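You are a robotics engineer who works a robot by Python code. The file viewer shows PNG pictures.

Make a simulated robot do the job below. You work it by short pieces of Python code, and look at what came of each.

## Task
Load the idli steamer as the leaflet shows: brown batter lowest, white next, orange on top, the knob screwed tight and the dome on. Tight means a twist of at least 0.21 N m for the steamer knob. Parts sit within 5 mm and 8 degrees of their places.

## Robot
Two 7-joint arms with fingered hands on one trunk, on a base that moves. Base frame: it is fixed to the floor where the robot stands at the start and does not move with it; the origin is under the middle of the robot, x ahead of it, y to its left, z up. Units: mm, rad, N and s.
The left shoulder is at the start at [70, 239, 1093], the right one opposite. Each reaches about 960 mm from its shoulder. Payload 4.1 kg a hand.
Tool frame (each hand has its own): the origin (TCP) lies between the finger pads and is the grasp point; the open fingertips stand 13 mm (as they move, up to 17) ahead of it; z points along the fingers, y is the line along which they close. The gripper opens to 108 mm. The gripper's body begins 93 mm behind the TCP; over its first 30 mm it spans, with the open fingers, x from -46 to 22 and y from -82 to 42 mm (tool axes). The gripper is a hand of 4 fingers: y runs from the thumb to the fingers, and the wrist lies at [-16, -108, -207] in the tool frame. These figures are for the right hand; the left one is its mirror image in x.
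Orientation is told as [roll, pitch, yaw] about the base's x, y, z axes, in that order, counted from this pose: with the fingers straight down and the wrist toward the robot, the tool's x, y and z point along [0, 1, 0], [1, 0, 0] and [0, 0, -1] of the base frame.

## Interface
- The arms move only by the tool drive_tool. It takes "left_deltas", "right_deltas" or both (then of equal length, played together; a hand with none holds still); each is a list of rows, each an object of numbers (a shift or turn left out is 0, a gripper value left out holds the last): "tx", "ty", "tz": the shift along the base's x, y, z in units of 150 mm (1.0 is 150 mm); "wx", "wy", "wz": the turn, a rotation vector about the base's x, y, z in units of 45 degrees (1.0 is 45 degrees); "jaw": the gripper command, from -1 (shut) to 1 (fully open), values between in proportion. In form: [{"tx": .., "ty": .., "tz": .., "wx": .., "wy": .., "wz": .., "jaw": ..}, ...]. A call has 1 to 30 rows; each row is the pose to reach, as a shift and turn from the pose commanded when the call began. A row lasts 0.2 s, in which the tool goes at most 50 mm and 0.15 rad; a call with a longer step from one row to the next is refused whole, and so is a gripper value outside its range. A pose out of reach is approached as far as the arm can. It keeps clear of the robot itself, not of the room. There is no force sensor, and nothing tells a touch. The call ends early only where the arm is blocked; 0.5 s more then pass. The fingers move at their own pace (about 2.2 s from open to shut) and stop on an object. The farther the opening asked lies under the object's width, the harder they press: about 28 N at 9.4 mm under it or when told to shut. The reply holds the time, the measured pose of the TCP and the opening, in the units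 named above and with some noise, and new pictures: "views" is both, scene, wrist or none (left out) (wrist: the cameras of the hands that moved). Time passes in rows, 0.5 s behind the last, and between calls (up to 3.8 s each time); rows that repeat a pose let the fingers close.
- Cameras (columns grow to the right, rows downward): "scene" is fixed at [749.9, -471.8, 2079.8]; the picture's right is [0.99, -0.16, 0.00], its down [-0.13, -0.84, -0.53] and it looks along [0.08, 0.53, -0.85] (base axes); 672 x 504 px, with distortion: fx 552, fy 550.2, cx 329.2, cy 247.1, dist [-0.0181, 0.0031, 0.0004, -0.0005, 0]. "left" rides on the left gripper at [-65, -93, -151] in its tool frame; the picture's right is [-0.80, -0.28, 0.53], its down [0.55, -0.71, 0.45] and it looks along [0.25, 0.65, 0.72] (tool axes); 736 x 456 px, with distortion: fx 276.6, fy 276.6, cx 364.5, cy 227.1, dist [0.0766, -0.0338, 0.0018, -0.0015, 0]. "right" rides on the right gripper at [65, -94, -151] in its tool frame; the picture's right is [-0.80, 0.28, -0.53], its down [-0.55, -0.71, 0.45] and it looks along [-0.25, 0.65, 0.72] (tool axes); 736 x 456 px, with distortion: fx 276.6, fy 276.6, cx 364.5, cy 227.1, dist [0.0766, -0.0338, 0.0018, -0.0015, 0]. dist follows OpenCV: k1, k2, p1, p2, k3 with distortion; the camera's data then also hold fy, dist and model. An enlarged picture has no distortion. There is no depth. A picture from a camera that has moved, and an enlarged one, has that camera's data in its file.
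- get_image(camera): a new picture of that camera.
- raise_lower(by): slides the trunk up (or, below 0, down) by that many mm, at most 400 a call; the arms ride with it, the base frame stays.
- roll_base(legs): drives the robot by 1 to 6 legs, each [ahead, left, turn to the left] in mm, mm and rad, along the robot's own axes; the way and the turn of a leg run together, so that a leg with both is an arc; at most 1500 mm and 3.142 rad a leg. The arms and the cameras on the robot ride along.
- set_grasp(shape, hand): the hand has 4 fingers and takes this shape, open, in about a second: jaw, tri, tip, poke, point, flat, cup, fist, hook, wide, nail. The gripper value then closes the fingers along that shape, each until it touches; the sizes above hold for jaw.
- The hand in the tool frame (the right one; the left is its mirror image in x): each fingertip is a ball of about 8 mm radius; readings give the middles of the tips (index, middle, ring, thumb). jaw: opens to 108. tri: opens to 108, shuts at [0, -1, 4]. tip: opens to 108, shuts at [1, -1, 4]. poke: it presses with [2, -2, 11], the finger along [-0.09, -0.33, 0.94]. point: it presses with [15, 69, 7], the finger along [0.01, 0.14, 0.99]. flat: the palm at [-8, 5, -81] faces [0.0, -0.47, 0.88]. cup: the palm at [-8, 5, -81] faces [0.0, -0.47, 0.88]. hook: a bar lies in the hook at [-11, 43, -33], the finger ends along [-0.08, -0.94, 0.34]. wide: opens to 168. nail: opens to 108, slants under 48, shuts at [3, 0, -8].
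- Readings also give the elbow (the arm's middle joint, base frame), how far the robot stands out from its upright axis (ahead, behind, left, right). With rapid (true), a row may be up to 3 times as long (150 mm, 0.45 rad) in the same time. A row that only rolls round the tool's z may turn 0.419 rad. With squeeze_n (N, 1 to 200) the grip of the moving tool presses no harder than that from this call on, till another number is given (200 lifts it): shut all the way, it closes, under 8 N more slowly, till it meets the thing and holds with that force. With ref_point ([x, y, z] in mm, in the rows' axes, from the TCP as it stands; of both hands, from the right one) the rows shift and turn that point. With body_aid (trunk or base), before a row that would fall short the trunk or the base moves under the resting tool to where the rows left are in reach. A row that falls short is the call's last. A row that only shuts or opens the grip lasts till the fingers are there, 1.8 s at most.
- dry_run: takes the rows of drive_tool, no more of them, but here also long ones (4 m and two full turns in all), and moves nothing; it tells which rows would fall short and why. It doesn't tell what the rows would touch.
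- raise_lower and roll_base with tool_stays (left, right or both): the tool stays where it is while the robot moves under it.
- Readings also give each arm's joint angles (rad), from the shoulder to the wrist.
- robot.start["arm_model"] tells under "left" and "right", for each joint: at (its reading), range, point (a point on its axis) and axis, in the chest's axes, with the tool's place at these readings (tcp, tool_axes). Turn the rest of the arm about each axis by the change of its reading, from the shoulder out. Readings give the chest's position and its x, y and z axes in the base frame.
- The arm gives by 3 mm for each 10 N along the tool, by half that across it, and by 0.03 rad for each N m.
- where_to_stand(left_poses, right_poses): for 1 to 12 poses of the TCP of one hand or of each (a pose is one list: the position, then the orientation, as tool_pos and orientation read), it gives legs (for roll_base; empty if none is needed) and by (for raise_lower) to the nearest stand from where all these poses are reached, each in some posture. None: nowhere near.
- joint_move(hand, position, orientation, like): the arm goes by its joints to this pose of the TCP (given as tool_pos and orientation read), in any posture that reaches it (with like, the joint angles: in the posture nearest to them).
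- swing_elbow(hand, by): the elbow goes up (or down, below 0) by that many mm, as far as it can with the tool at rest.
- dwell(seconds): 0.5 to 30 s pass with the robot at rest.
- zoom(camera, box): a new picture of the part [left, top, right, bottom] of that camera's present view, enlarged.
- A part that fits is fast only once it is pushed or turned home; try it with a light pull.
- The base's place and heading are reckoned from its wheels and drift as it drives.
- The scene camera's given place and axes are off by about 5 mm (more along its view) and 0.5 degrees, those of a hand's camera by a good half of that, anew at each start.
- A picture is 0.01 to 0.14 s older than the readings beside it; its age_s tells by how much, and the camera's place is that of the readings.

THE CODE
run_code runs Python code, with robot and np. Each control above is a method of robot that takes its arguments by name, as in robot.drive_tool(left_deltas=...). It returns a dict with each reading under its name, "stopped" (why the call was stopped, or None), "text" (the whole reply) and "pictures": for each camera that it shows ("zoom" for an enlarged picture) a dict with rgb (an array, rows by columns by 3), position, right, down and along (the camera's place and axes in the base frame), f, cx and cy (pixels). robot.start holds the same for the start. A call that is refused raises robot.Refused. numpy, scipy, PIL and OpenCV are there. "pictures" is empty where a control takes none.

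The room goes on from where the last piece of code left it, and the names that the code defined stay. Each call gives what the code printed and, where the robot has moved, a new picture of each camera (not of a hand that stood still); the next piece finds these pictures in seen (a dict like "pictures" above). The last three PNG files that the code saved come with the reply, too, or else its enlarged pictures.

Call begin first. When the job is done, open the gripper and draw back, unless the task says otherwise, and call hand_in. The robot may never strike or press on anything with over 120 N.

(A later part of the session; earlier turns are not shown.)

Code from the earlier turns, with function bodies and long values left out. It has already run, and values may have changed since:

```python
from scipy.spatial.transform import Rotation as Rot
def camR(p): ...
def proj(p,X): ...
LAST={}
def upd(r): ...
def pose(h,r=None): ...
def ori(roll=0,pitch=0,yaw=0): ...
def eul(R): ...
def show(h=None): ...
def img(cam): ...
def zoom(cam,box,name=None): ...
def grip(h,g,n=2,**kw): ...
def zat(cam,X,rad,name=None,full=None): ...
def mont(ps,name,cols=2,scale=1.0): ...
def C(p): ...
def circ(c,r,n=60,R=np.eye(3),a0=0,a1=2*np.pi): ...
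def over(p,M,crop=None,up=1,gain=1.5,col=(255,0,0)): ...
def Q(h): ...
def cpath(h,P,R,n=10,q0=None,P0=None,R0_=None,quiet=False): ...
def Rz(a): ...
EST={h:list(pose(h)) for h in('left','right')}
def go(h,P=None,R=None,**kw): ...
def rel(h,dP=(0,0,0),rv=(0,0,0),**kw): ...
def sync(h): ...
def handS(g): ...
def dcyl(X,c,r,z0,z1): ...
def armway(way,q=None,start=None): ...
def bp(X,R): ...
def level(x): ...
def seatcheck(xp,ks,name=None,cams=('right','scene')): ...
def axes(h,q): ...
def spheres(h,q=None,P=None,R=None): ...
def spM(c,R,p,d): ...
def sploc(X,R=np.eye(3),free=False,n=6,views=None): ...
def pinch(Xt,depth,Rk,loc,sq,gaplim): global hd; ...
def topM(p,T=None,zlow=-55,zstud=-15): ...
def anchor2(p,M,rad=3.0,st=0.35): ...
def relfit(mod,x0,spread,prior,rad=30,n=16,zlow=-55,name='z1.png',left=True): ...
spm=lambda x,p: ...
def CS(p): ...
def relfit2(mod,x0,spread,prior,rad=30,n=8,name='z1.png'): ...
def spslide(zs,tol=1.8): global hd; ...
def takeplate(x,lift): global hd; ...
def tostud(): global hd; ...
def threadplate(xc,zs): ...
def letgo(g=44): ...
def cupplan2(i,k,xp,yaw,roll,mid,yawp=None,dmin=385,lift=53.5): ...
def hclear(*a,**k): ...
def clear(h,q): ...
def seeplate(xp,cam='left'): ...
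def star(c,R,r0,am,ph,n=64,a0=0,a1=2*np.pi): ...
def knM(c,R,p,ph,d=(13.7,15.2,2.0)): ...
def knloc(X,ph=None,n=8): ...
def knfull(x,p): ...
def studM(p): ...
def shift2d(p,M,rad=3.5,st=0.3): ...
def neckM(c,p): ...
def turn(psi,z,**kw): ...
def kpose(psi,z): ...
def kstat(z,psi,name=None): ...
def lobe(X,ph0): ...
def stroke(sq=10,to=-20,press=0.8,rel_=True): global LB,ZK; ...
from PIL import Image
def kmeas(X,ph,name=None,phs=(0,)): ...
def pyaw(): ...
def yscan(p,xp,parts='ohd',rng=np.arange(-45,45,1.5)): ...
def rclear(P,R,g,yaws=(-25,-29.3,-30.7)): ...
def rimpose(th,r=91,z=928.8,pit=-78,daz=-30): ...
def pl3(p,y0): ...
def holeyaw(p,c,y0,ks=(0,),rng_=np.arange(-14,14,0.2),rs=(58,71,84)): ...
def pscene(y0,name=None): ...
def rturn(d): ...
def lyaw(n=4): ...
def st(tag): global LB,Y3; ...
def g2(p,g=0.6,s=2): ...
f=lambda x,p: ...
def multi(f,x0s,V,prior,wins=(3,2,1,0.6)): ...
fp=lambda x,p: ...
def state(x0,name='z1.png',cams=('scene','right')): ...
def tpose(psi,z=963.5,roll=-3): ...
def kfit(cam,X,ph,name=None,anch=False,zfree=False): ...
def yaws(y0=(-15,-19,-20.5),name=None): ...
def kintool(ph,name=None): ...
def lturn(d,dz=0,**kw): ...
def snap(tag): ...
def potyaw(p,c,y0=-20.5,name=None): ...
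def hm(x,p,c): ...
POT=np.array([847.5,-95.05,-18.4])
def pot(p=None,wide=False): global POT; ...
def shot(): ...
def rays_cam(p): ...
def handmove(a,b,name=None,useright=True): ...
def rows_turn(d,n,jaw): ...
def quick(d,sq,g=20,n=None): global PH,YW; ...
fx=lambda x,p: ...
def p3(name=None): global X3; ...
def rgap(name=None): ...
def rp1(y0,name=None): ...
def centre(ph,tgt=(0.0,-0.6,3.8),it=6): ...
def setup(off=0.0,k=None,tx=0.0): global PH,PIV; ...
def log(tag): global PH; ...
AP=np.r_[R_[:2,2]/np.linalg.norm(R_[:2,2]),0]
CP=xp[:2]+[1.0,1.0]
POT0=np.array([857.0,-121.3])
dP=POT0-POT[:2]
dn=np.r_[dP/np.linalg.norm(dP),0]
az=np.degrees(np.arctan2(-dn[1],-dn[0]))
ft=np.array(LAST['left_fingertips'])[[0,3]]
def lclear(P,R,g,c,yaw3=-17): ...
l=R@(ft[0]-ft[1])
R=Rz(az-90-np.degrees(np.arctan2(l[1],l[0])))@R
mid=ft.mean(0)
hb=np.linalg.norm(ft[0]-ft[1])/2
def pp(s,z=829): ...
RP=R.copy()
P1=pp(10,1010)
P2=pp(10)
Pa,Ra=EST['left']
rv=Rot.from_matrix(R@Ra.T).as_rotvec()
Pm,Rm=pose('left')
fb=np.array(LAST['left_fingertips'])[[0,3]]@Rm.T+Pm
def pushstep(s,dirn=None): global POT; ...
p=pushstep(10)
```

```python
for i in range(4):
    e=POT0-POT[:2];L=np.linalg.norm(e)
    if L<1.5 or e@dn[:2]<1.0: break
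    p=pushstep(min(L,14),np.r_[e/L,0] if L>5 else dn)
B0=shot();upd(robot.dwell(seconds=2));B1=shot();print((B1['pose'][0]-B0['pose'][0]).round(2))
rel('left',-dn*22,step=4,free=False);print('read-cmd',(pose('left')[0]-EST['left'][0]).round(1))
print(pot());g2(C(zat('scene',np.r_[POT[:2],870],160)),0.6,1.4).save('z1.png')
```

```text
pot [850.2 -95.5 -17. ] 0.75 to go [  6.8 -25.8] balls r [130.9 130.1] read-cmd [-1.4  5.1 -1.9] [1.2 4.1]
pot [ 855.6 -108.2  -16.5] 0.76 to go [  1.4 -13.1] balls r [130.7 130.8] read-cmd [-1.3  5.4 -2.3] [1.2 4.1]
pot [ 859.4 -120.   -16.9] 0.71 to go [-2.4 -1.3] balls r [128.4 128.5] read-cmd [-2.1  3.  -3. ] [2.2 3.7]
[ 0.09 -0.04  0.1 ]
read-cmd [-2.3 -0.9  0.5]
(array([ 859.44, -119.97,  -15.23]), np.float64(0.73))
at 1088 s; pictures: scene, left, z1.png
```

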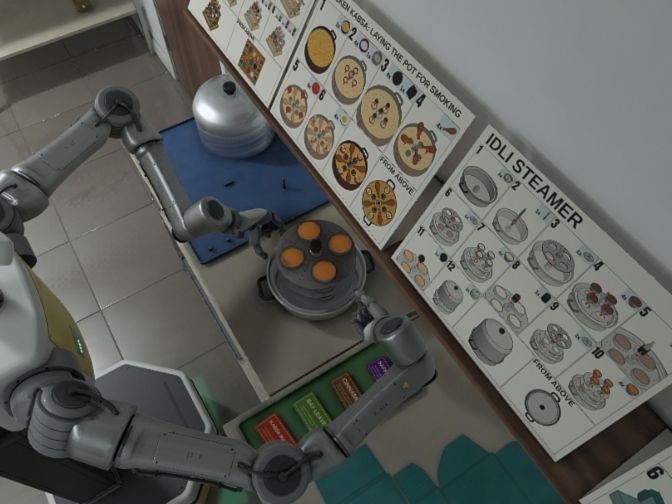

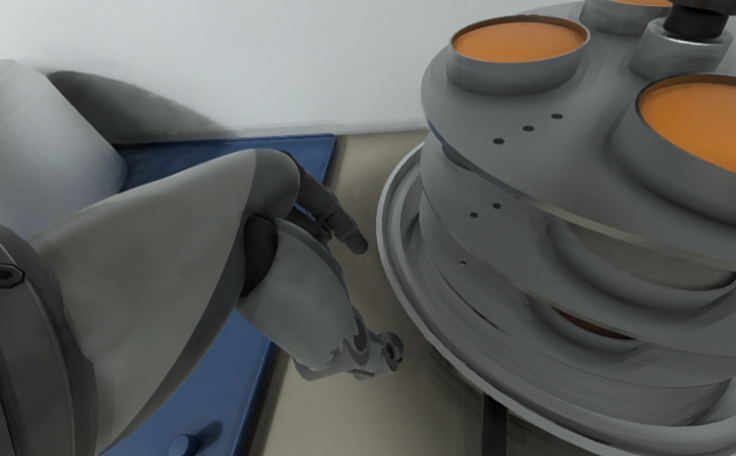

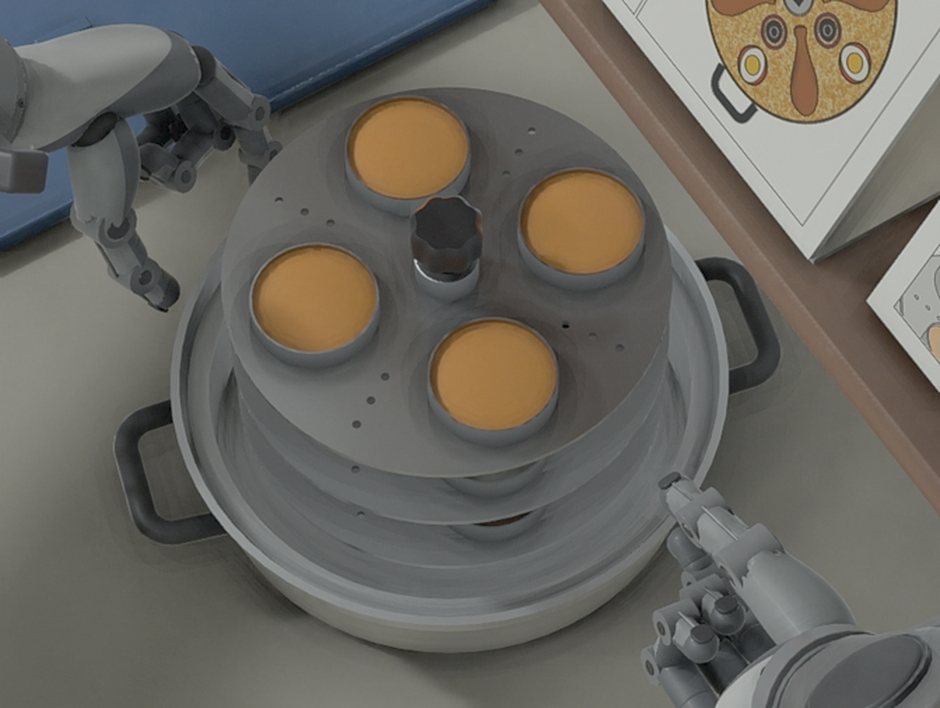

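```python
CP=POT[:2]+[1.0,1.0];XK=np.r_[POT[:2]+[1.0,-0.8],972.2]
sync('left');P0=EST['left'][0].copy()
go('left',np.r_[P0[:2]-dn[:2]*5,1015],RP,step=25);grip('left',44,n=1)
P,R=tpose(5,1003);Pa,Ra=EST['left'];rv=Rot.from_matrix(R@Ra.T).as_rotvec()
print([lclear(Pa+(P-Pa)*s,Rot.from_rotvec(rv*s).as_matrix()@Ra,44,CP) for s in(0.5,0.8,1)],cpath('left',P,R)[1:])
go('left',P,R,step=25);show('left')
ims=[]
for cam in('scene','left'):
    Xn,ph,s,p,Mk=kfit(cam,XK,-12,anch=cam=='scene');print(cam,Xn,'lobe %.1f'%ph,'%.2f'%s);ims.append(over(p,Mk,90 if cam=='scene' else 200,2 if cam=='scene' else 0.9,2.2))
mont(ims,'z1.png');PH=ph
X3=np.r_[CP,928.2,0,0,-14];p3();YW=yaws((-16,-16,-14),name='z2.png')
```

```text
left path clear [ 43. 143. 239. 150.] ikerr 0.000 q [ 1.88  0.53 -1.64  1.68  1.22 -1.23  1.76]
[{'stack': 53, 'knob': 57, 'pot': 151, 'table': 203, 'shelf': 78, 'wall': 188, 'dome': 387}, {'stack': 51, 'knob': 28, 'pot': 149, 'table': 201, 'shelf': 59, 'wall': 169, 'dome': 431}, {'stack': 49, 'knob': 24, 'pot': 147, 'table': 199, 'shelf': 43, 'wall': 156, 'dome': 460}] (array([ 43., 143., 239., 150.]), np.float64(4.8760012688498067e-05))
left [ 861.59 -118.25 1007.  ] [-2.75  0.    5.3 ] gap 45.0 tip q [ 1.89  0.53 -1.65  1.68  1.22 -1.24  1.77] elb [ 620.82  214.91 1272.4 ]
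scene [ 860.55 -121.18  972.2 ] lobe -7.2 0.89
left [ 859.68 -120.44  972.2 ] lobe -9.1 0.87
   p3 scene [ 860.88 -118.19  928.2     0.19    0.22  -13.93] 0.79 pot [ 859.41 -119.9   -15.28] 0.74
   p3 [ 860.5 -119.4  930.8    0.1    0.1  -13.8] yaws [-15.9 -16.2 -14. ] s [0.96, 1.17, 1.75]
at 1094 s; pictures: scene, left, z1.png, z2.png
```

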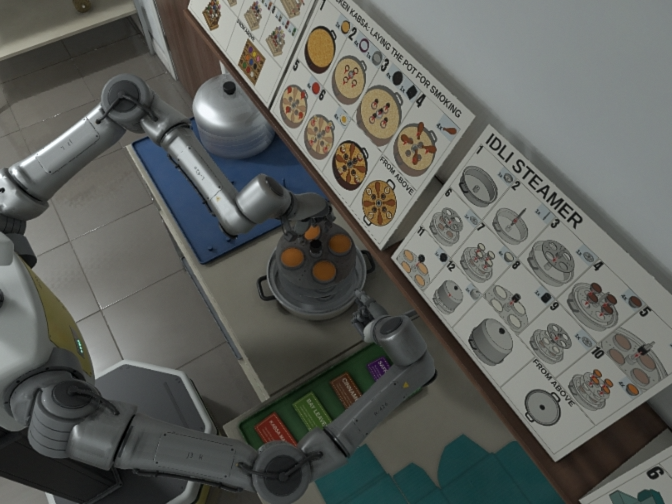

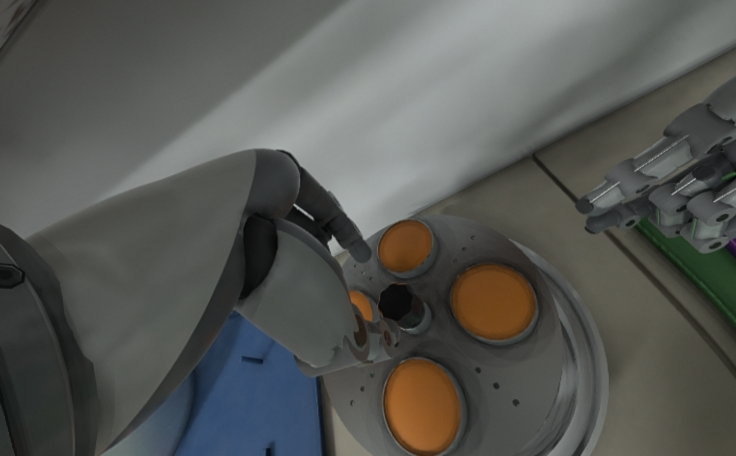

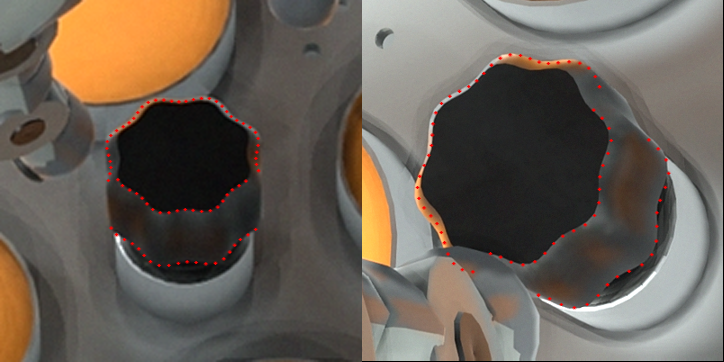

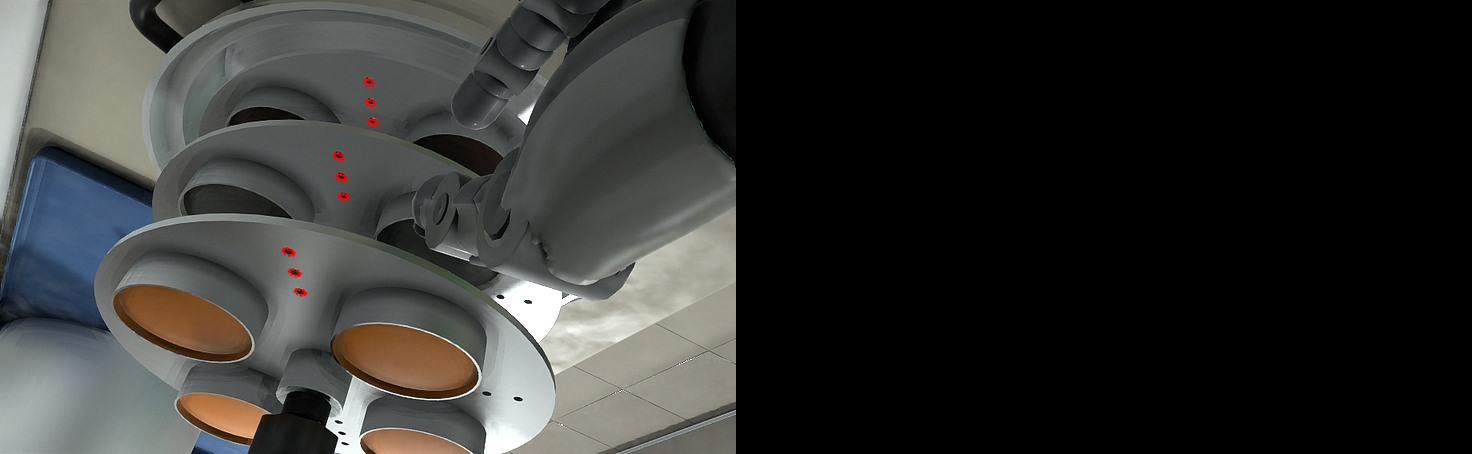

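```python
XK=np.r_[860.1,-120.8,972.2];PH=-8.5
go('left',*tpose(PH+22.5,985),step=10);go('left',*tpose(PH+22.5,966),step=6)
kt,PH=centre(PH,(0.0,-0.6,6.5));PIV=EST['left'][0]+EST['left'][1]@kt
pr=img('right');c=proj(C(pr),XK+[0,0,5])[0];hh=38;hw=hh*736/456;cy=min(c[1],456-hh);BOXR=[c[0]-hw,cy-hh,c[0]+hw,cy+hh]
REC=[]
def rec(tag):
    z=C(zoom('right',BOXR));REC.append(dict(tag=tag,z=z,P=pose('left')[0],cmd=EST['left'][0].copy(),t=LAST['clock'],l=C(img('left'))));print(tag,'t',LAST['clock'],'read-cmd',(REC[-1]['P']-REC[-1]['cmd']).round(1),'gap',LAST['left_finger_gap'],np.array(LAST['left_fingertips'])[[0,3]].tolist())
rec('open')
grip('left',20,n=1,squeeze_n=10);rec('closed');kt,PH=kintool(PH)
if abs(kt[0])<2:
    rel('left',[0,0,-6],free=False);rec('down');kt,PH=kintool(PH)
    upd(robot.dwell(seconds=1.0));rec('+1s');kt,PH=kintool(PH)
    if abs(kt[0])<2.5: upd(robot.dwell(seconds=2.0));rec('+3s');kt,PH=kintool(PH)
grip('left',40,n=1);rec('open');kt,PH=kintool(PH)
ims=[np.array(g2(r['z'],0.6,0.7).rotate(180)) for r in REC];ims+=[ims[0]*0]*(6-len(ims))
Image.fromarray(np.vstack([np.hstack(ims[:3]),np.hstack(ims[3:6])])).save('z1.png')
```

```text
knob in tool [ 4.3 -0.5  8.5] lobe -7.5 rel -21.3 score 0.91
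   knob in tool [-1.4 -2.6  5.1] lobe -7.3 rel -21.1 score 0.97
   knob in tool [0.3 0.2 4.2] lobe -7.3 rel -21.0 score 0.95
   knob in tool [-0.9  0.4  6.3] lobe -7.3 rel -21.1 score 0.97
open t 1097.2 read-cmd [ 0.2  0.  -1.1] gap 45.0 [[-0.3, 28.8, 4.1], [2.1, -29.5, 3.6]]
closed t 1098.5 read-cmd [ 0.4  0.3 -1.1] gap 27.4 [[-1.0, 20.9, 4.3], [0.4, -21.2, 3.1]]
   knob in tool [-2.1 -1.   6.2] lobe -7.6 rel -21.4 score 0.86
open t 1099.8 read-cmd [ 0.3 -0.  -1.2] gap 39.7 [[0.4, 27.4, 3.7], [2.5, -28.3, 2.9]]
   knob in tool [-0.4  0.4  6.2] lobe -7.3 rel -21.1 score 0.95
at 1100 s; pictures: scene, left, z1.png
```

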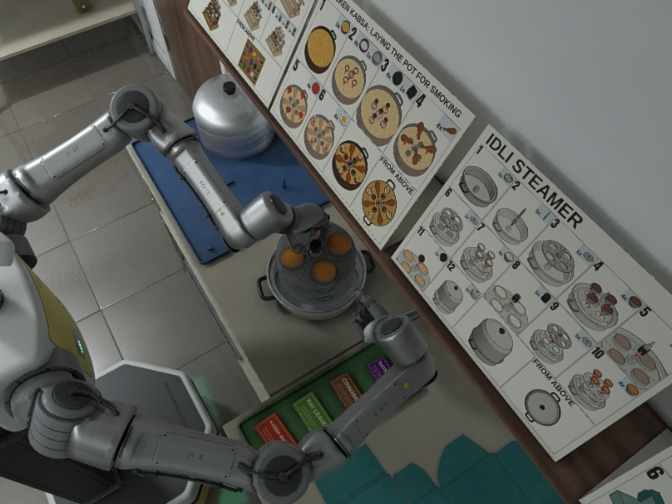

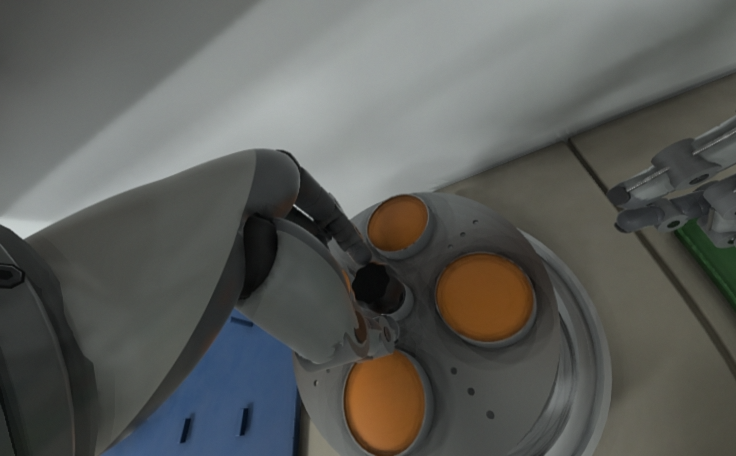

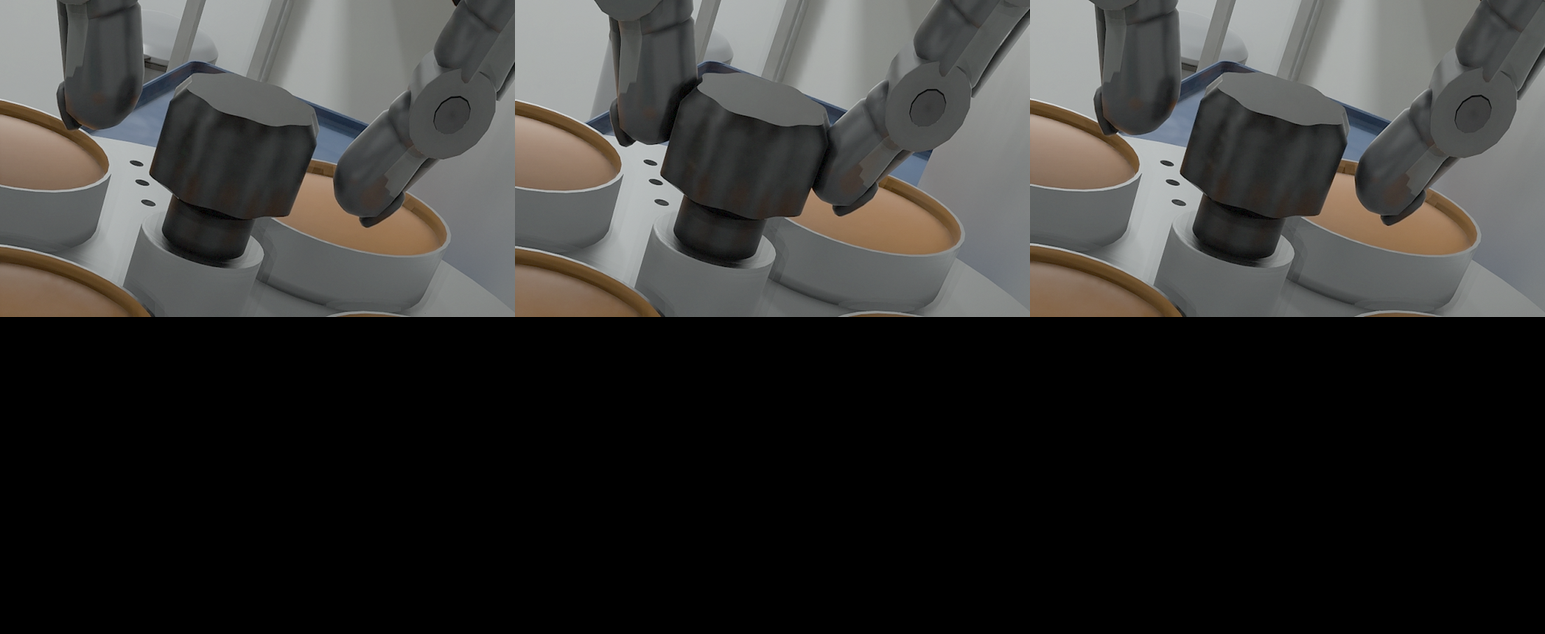

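```python
kt,PH=centre(PH,(0.8,-0.4,6.5));REC=[]
rec('open')
grip('left',20,n=1,squeeze_n=10);rec('closed');kt,PH=kintool(PH)
if abs(kt[0])<2.5:
    rel('left',[0,0,-6],free=False);rec('down');kt,PH=kintool(PH)
    upd(robot.dwell(seconds=1.0));rec('+1s');kt,PH=kintool(PH)
    if abs(kt[0])<3: upd(robot.dwell(seconds=2.0));rec('+3s');kt,PH=kintool(PH)
grip('left',40,n=1);rec('open');kt,PH=kintool(PH)
ims=[np.array(g2(r['z'],0.6,0.7).rotate(180)) for r in REC];ims+=[ims[0]*0]*(6-len(ims))
Image.fromarray(np.vstack([np.hstack(ims[:3]),np.hstack(ims[3:6])])).save('z1.png')
```

```text
knob in tool [-0.4  0.3  6.2] lobe -7.3 rel -21.1 score 0.95
   knob in tool [-0.6  0.6  6.1] lobe -7.3 rel -21.1 score 0.93
   knob in tool [ 2.2 -0.8  4.4] lobe -7.4 rel -21.2 score 0.89
   knob in tool [ 1.4 -2.5  7.8] lobe -7.4 rel -21.2 score 0.91
   knob in tool [ 1.4 -0.6  6.2] lobe -7.4 rel -21.2 score 0.94
open t 1101.8 read-cmd [ 1.4 -0.6 -2.1] gap 40.1 [[0.4, 27.4, 3.7], [2.5, -28.3, 2.9]]
closed t 1103.1 read-cmd [ 1.4 -0.5 -2.5] gap 28.6 [[-0.8, 19.8, 3.8], [0.0, -21.5, 3.1]]
   knob in tool [ 0.8 -2.1  4.9] lobe -6.8 rel -20.6 score 0.81
down t 1103.8 read-cmd [ 1.4 -1.   2.3] gap 28.6 [[-0.8, 19.8, 3.8], [0.0, -21.5, 3.1]]
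   knob in tool [ 1.5 -1.9  8.3] lobe -6.7 rel -20.5 score 0.85
+1s t 1104.8 read-cmd [ 1.4 -1.2  2.2] gap 28.2 [[-0.2, 19.8, 3.5], [0.0, -21.5, 3.1]]
   knob in tool [ 1.6 -1.8  8.1] lobe -6.7 rel -20.6 score 0.82
+3s t 1106.8 read-cmd [ 1.4 -1.2  2.3] gap 28.2 [[-0.2, 19.8, 3.5], [0.0, -21.5, 3.1]]
   knob in tool [ 1.6 -1.8  8.1] lobe -6.6 rel -20.4 score 0.80
open t 1108.3 read-cmd [-0.2 -1.1 -0.9] gap 40.5 [[0.0, 26.7, 4.5], [1.9, -27.9, 1.9]]
   knob in tool [1.5 1.3 0.7] lobe -6.9 rel -20.7 score 0.84
at 1108 s; pictures: scene, left, z1.png
```

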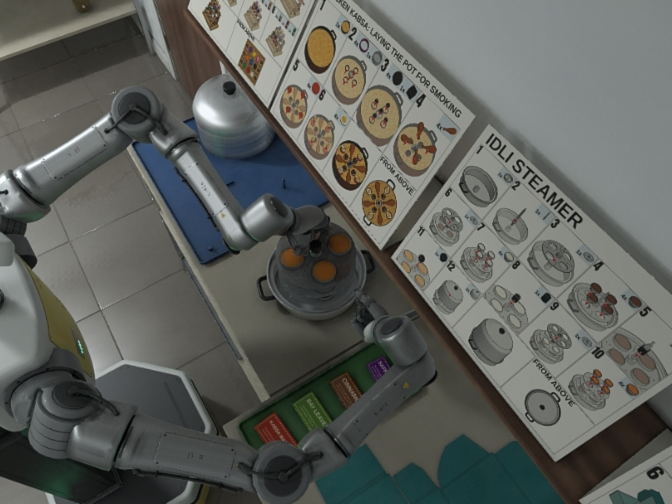

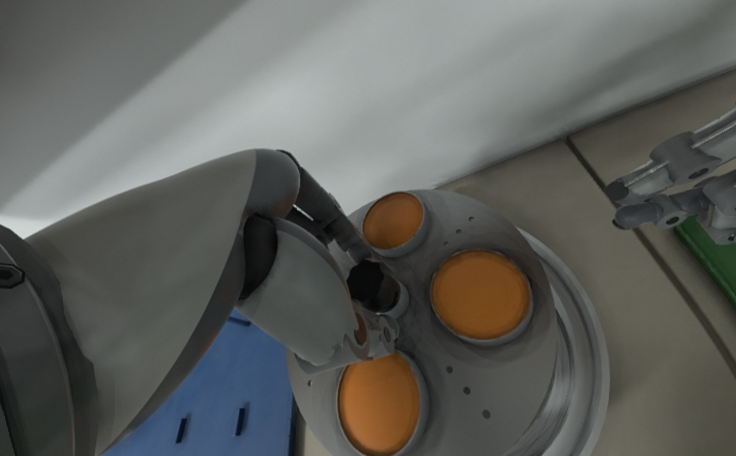

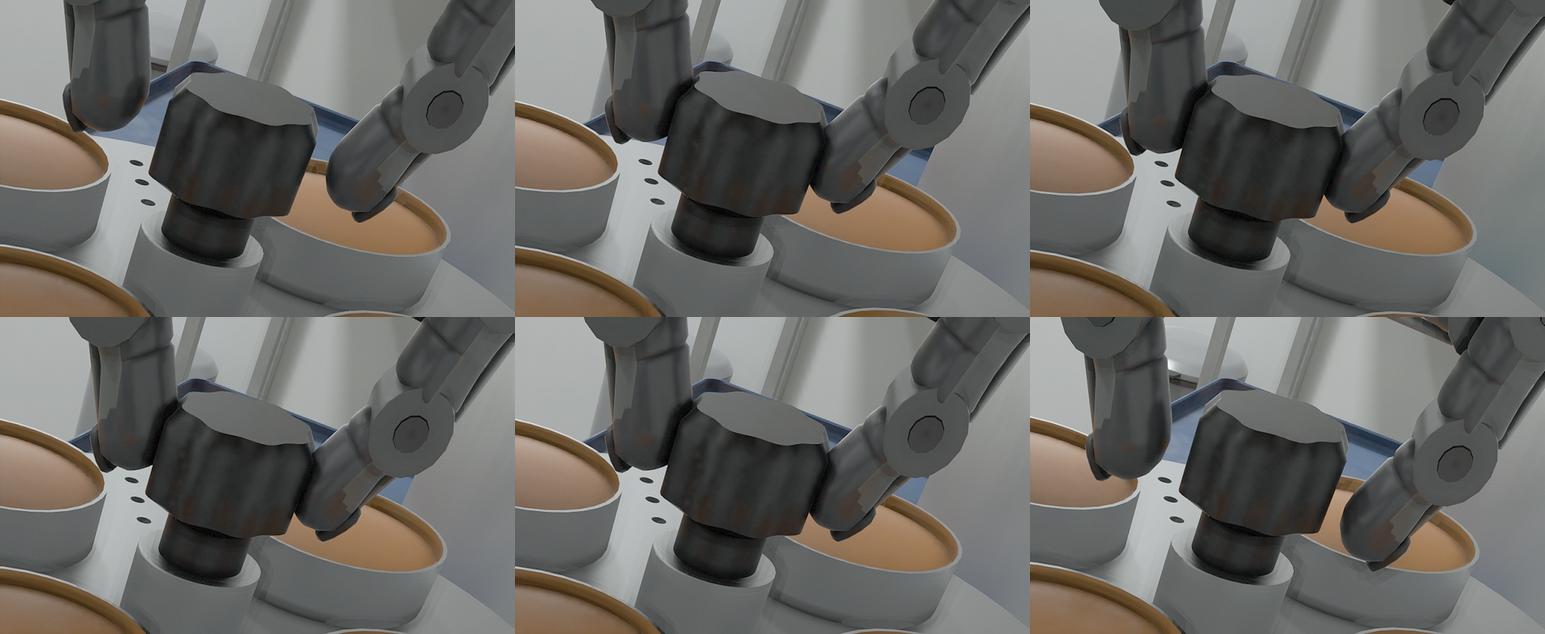

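```python
def log(tag):
    global PH,YW
    kt,PH=kintool(PH,'z1.png');YW=yaws(YW);y=eul(pose('left')[1])[2]
    print(tag,'| hand %.1f knob %.1f p3 %.1f | lag %.1f'%(y,PH,YW[2],(PH-y+45)%45-22.5),'gap',LAST['left_finger_gap'],np.array(LAST['left_fingertips'])[[0,3]].tolist());return kt,(PH-y+45)%45-22.5
def steps(sq,n=5,d=-4,maxlag=11,g=18):
    grip('left',g,n=1,squeeze_n=sq);kt,l0=log('closed %g'%sq)
    for i in range(n):
        if abs(kt[0])>3.0 or LAST['left_finger_gap']<21: print('drift');break
        lturn(d);kt,l=log(i+1)
        if l>maxlag: break
    grip('left',40,n=1);kt,l=log('open');print('pot',*pot())
kt=setup(tx=0.7)
if abs(kt[0]-0.7)<1.2: steps(16)
```

```text
knob in tool [1.5 1.2 0.5] lobe -6.9 rel -20.7 score 0.85
   knob in tool [-1.2 -1.1  4.9] lobe -6.9 rel -22.5 score 0.95
   knob in tool [-0.2 -0.4  4.1] lobe -6.9 rel -22.5 score 0.93
   knob in tool [-1.7 -1.3  3.1] lobe -7.1 rel -22.7 score 0.87
   p3 [ 859.7 -119.7  930.9    0.4   -0.2  -13.7] yaws [-15.5 -15.9 -13.9] s [0.91, 1.04, 1.37]
closed 16 | hand 15.7 knob -7.1 p3 -13.9 | lag -0.2 gap 24.8 [[-0.3, 20.2, 4.5], [0.9, -22.2, 3.1]]
   knob in tool [-1.  -1.5  3.3] lobe -8.2 rel -19.7 score 0.85
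   p3 [ 859.8 -119.3  930.9    0.4   -0.2  -14.7] yaws [-16.5 -16.9 -14.8] s [0.86, 1.04, 1.44]
1 | hand 11.5 knob -8.2 p3 -14.8 | lag 2.8 gap 24.8 [[-0.3, 20.2, 4.5], [0.9, -22.2, 3.1]]
   knob in tool [-1.4 -0.4  4.6] lobe -10.2 rel -18.0 score 0.81
   p3 [ 859.8 -118.6  930.9    0.    -0.2  -16.6] yaws [-18.2 -18.6 -16.5] s [0.89, 1.18, 1.56]
2 | hand 7.8 knob -10.2 p3 -16.5 | lag 4.5 gap 24.5 [[-0.9, 20.3, 4.3], [0.7, -21.9, 2.8]]
   knob in tool [-1.   0.1  4.5] lobe -12.6 rel -16.1 score 0.81
   p3 [ 859.5 -118.9  930.9    0.1   -0.2  -18.6] yaws [-20.3 -21.  -19. ] s [0.86, 1.03, 1.41]
3 | hand 3.5 knob -12.6 p3 -19.0 | lag 6.4 gap 24.4 [[-0.9, 20.3, 4.3], [0.7, -21.9, 2.8]]
   knob in tool [-0.7 -0.5  4.4] lobe -14.1 rel -13.9 score 0.82
   p3 [ 860.1 -118.1  930.9   -0.1    0.   -19.9] yaws [-21.4 -22.  -19.9] s [0.88, 1.09, 1.46]
4 | hand -0.3 knob -14.1 p3 -19.9 | lag 8.6 gap 24.3 [[-0.9, 20.3, 4.3], [0.7, -21.9, 2.8]]
   knob in tool [ 0.8 -1.1  4.8] lobe -15.4 rel -11.1 score 0.79
   p3 [ 860.3 -118.1  930.9   -0.1    0.   -20.6] yaws [-21.7 -22.4 -20.4] s [0.9, 1.12, 1.44]
5 | hand -4.3 knob -15.4 p3 -20.4 | lag 11.4 gap 24.2 [[-0.9, 20.3, 4.3], [0.7, -21.9, 2.8]]
   knob in tool [-0.8 -2.9  4.8] lobe -13.2 rel -8.7 score 0.90
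   p3 [ 860.  -118.2  931.    -0.     0.   -18.8] yaws [-20.9 -21.3 -19.1] s [0.88, 1.11, 1.54]
open | hand -4.5 knob -13.2 p3 -19.1 | lag 13.8 gap 37.8 [[-1.3, 28.0, 4.0], [2.2, -27.7, 2.8]]
pot [ 859.44 -119.96  -15.25] 0.77
at 1119 s; pictures: scene, left, z1.png
```

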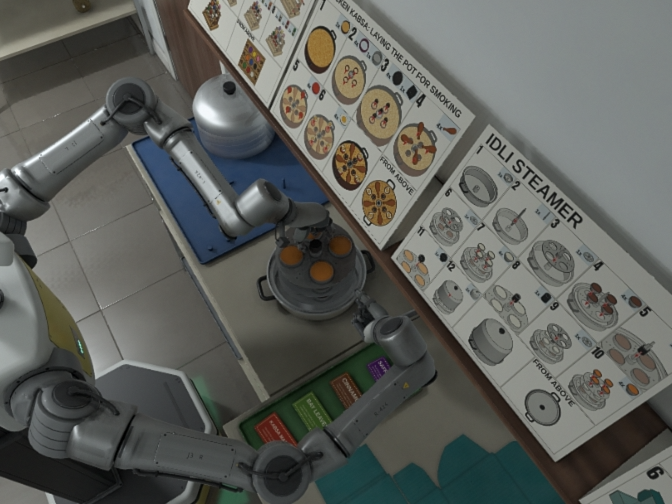

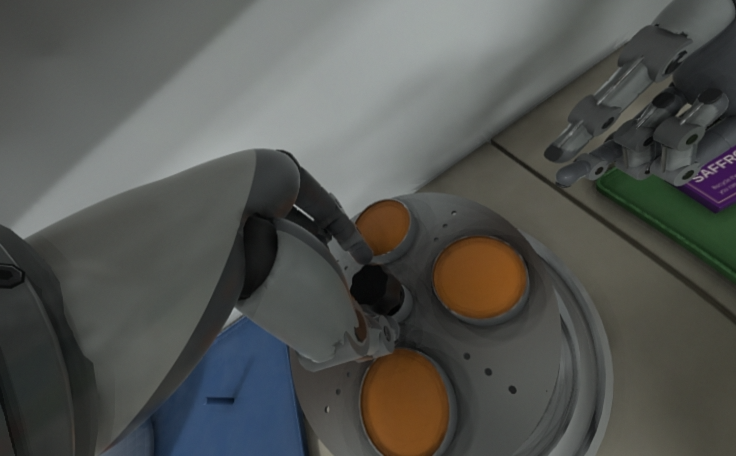

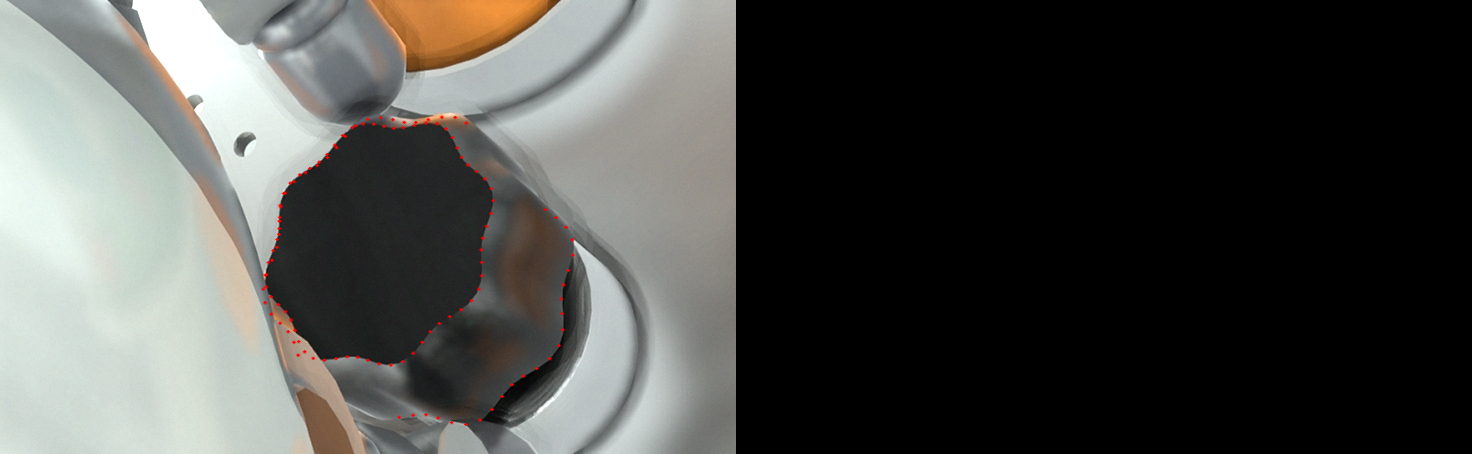

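```python
kt=setup(tx=0.7)
if abs(kt[0]-0.7)<1.2: steps(16)
```

```text
knob in tool [-0.8 -2.9  4.8] lobe -13.2 rel -8.7 score 0.91
   knob in tool [2.1 1.7 4.7] lobe -12.9 rel -22.1 score 0.86
   knob in tool [-0.1  0.9  3.3] lobe -13.2 rel -22.4 score 0.93
   knob in tool [2.6 0.3 4. ] lobe -13.1 rel -22.3 score 0.84
   knob in tool [1.2 0.4 3. ] lobe -13.1 rel -22.3 score 0.89
   knob in tool [-0.9 -0.2  1.8] lobe -13.1 rel -22.3 score 0.81
   p3 [ 860.  -119.2  930.8    0.2   -0.   -18.9] yaws [-20.4 -20.9 -18.8] s [0.94, 1.03, 1.28]
closed 16 | hand 9.2 knob -13.1 p3 -18.8 | lag 0.2 gap 24.5 [[-0.3, 19.9, 4.2], [0.7, -22.6, 2.9]]
   knob in tool [0.8 0.1 2.6] lobe -12.9 rel -18.1 score 0.89
   p3 [ 860.1 -118.6  931.     0.1    0.1  -19.1] yaws [-20.7 -21.1 -19. ] s [0.9, 1.04, 1.36]
1 | hand 5.2 knob -12.9 p3 -19.0 | lag 4.4 gap 25.6 [[-0.3, 19.8, 5.3], [0.7, -22.6, 2.9]]
   knob in tool [ 0.6 -1.1  1.7] lobe -14.2 rel -15.6 score 0.85
   p3 [ 859.7 -118.2  931.    -0.    -0.1  -19.9] yaws [-21.2 -21.7 -19.7] s [0.82, 1.07, 1.43]
2 | hand 1.4 knob -14.2 p3 -19.7 | lag 6.9 gap 25.5 [[-0.3, 19.8, 5.3], [0.7, -22.6, 2.9]]
   knob in tool [-1.2 -1.1  2. ] lobe -15.0 rel -12.4 score 0.85
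   p3 [ 859.9 -117.8  931.    -0.2   -0.   -20.2] yaws [-21.5 -22.1 -20.1] s [0.87, 1.16, 1.41]
3 | hand -2.6 knob -15.0 p3 -20.1 | lag 10.1 gap 24.4 [[-0.3, 19.8, 5.3], [0.8, -21.4, 2.9]]
   knob in tool [-1.9 -1.9  2.4] lobe -15.8 rel -9.2 score 0.85
   p3 [ 860.2 -118.4  930.9   -0.1    0.   -20.8] yaws [-21.7 -22.4 -20.6] s [0.97, 1.2, 1.39]
4 | hand -6.6 knob -15.8 p3 -20.6 | lag 13.3 gap 23.8 [[0.0, 19.9, 3.8], [0.8, -21.4, 2.9]]
   knob in tool [-1.2 -1.7  2.3] lobe -13.6 rel -6.9 score 0.95
   p3 [ 860.  -118.2  931.    -0.    -0.   -19.4] yaws [-20.9 -21.4 -19.4] s [0.92, 1.15, 1.57]
open | hand -6.7 knob -13.6 p3 -19.4 | lag 15.6 gap 39.1 [[-0.3, 27.9, 5.2], [2.3, -28.1, 3.4]]
pot [ 859.42 -119.95  -15.23] 0.76
at 1131 s; pictures: scene, z1.png
```

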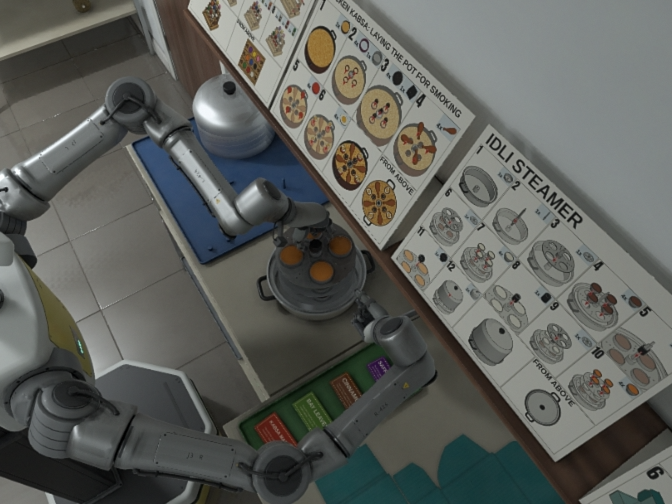

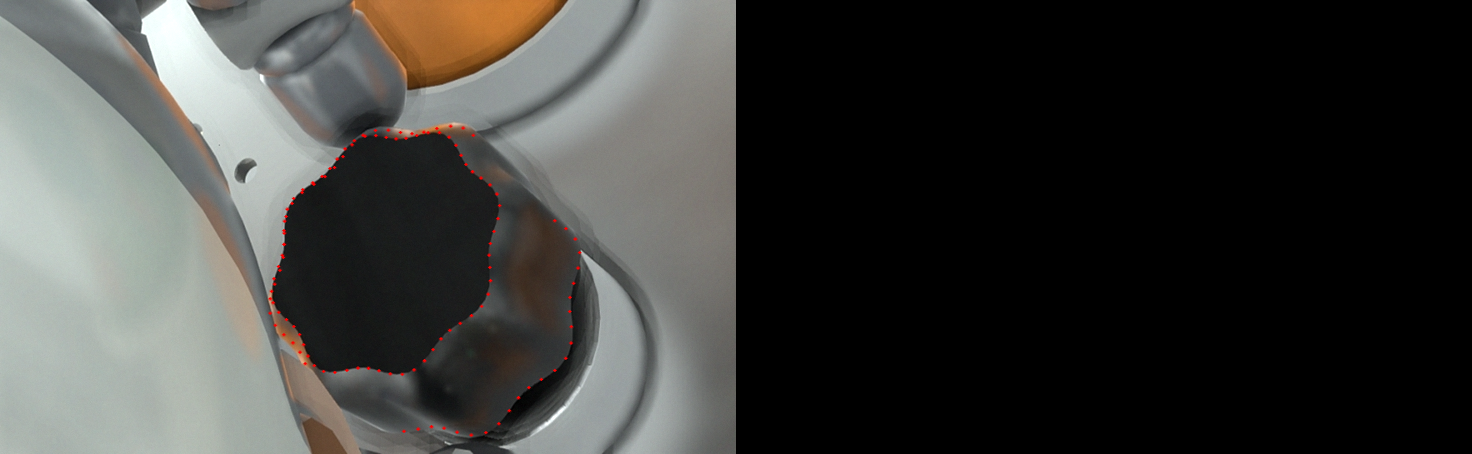

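```python
def steps(sq,n=5,d=-4,maxlag=11,g=18,stop=None):
    grip('left',g,n=1,squeeze_n=sq);kt,l0=log('closed %g'%sq)
    for i in range(n):
        if abs(kt[0])>3.2 or LAST['left_finger_gap']<20.5: print('drift');break
        lturn(d);kt,l=log(i+1)
        if abs(l)>maxlag or (stop and stop()): break
    grip('left',40,n=1);kt,l=log('open');print('pot',*pot())
import io,contextlib
def quiet(fn,*a,**k):
    b=io.StringIO()
    with contextlib.redirect_stdout(b): r=fn(*a,**k)
    return r
def log(tag):
    global PH,YW
    kt,PH=quiet(kintool,PH,'z1.png');YW=quiet(yaws,YW);y=eul(pose('left')[1])[2];l=(PH-y+45)%45-22.5
    print(tag,'| hand %.1f knob %.1f plates'%(y,PH),np.round(YW,1),'| lag %.1f'%l,'kt',kt.round(1),'gap',LAST['left_finger_gap']);return kt,l
kt=quiet(setup,tx=0.7);print(kt)
if abs(kt[0]-0.7)<1.3: steps(16,n=6,d=4,maxlag=13,stop=lambda:PH>-1.5)
```

```text
[ 1.22 -0.14  4.08]
closed 16 | hand 8.6 knob -12.5 plates [-20.4 -20.7 -18.6] | lag 1.4 kt [1.4 1.7 5. ] gap 27.6
1 | hand 12.4 knob -10.6 plates [-19.3 -19.3 -16.9] | lag -0.6 kt [3.9 0.4 4.7] gap 27.2
drift
open | hand 12.6 knob -11.3 plates [-19.2 -19.5 -17.4] | lag -1.4 kt [ 2.8 -1.9  3.7] gap 40.4
pot [ 859.45 -119.93  -15.3 ] 0.79
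at 1139 s; pictures: scene, left, z1.png
```

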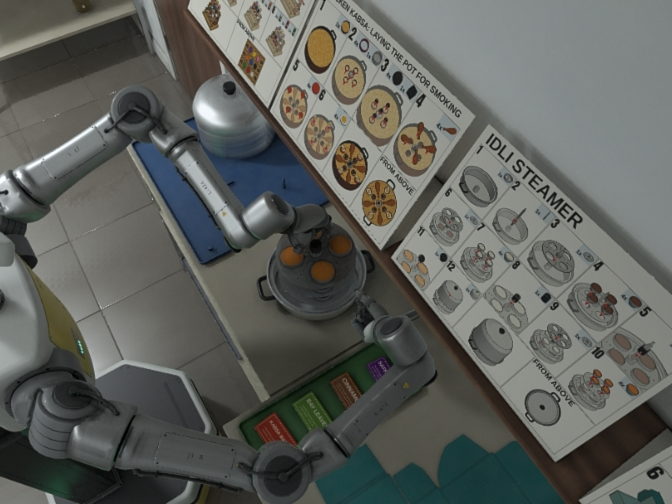

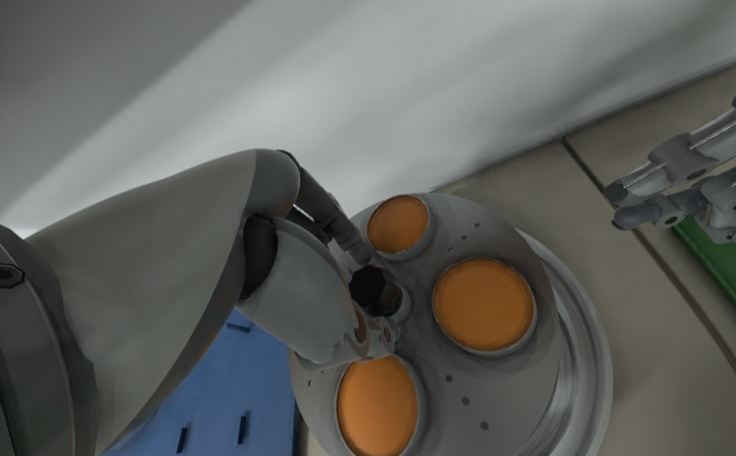

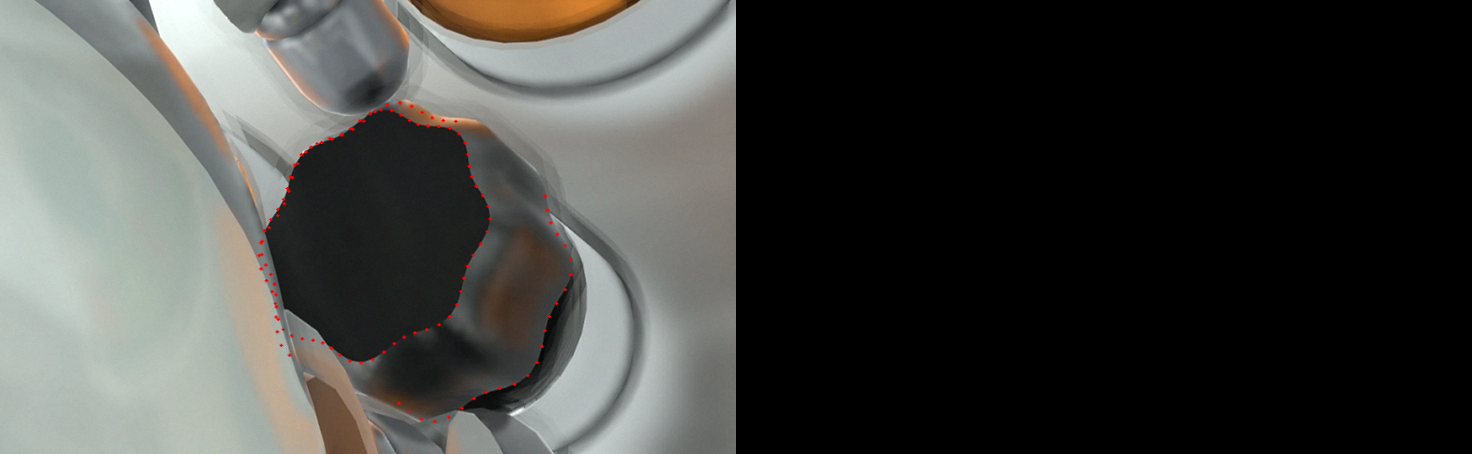

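```python
def setup(off=0.0,k=None,tx=0.0,sg=1):
    global PIV,PH
    y=eul(EST['left'][1])[2];v=PH+22.5+off;v=v+45*(np.round((10-v)/45) if k is None else k)
    kt,PH=kintool(PH);e=kt-np.array([tx,-0.6,3.8]);PIV=EST['left'][0]+EST['left'][1]@kt
    rel('left',EST['left'][1]@e,free=False)
    lturn(v-y+5*sg);lturn(-5*sg);kt,PH=centre(PH,(tx,-0.6,3.8));PIV=EST['left'][0]+EST['left'][1]@kt;return kt
kt=quiet(setup,tx=0.3,sg=-1);print(kt)
if abs(kt[0]-0.3)<1.3: steps(12,n=6,d=3.5,maxlag=7.5,stop=lambda:PH>1)
```

```text
[-1.31  0.4   4.76]
at 1144 s; pictures: scene, 2418_zoom.png, 2421_zoom.png, 2424_zoom.png
```

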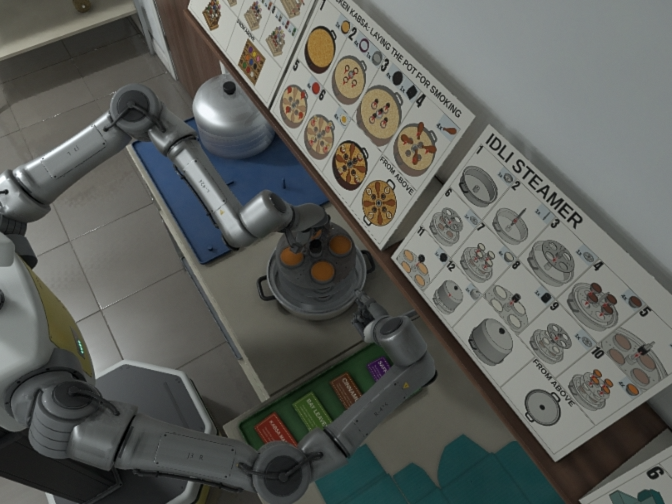

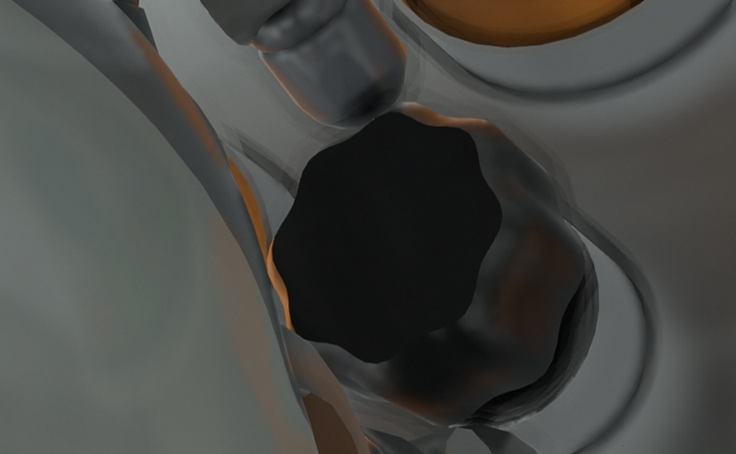

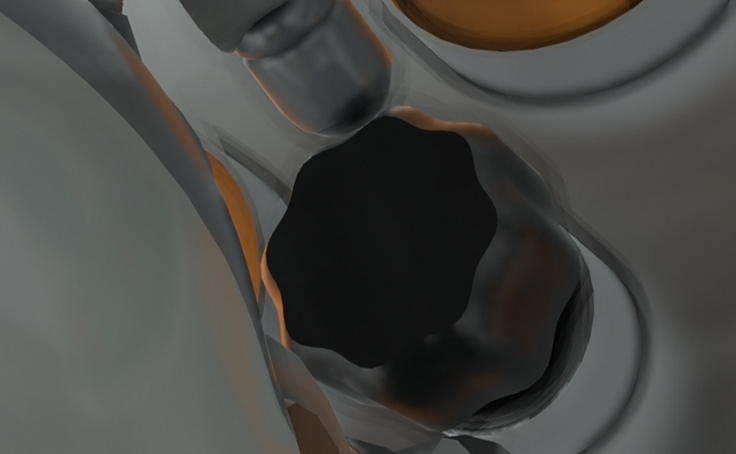

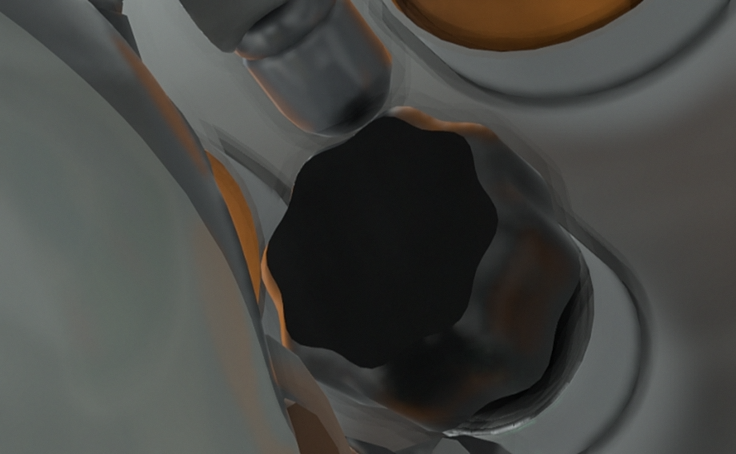

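```python
steps(12,n=6,d=3.5,maxlag=7.5,stop=lambda:PH>1)
```

```text
closed 12 | hand 10.9 knob -11.3 plates [-19.2 -19.5 -17.2] | lag 0.3 kt [-2.5  1.1  4.1] gap 26.1
1 | hand 14.4 knob -10.4 plates [-18.3 -18.5 -16.3] | lag -2.3 kt [-3.2  1.2  4.4] gap 25.3
drift
open | hand 14.4 knob -10.6 plates [-18.5 -18.8 -16.8] | lag -2.5 kt [-1.6  0.   4.2] gap 40.1
pot [ 859.44 -119.93  -15.33] 0.77
at 1148 s; pictures: scene, left, z1.png
```

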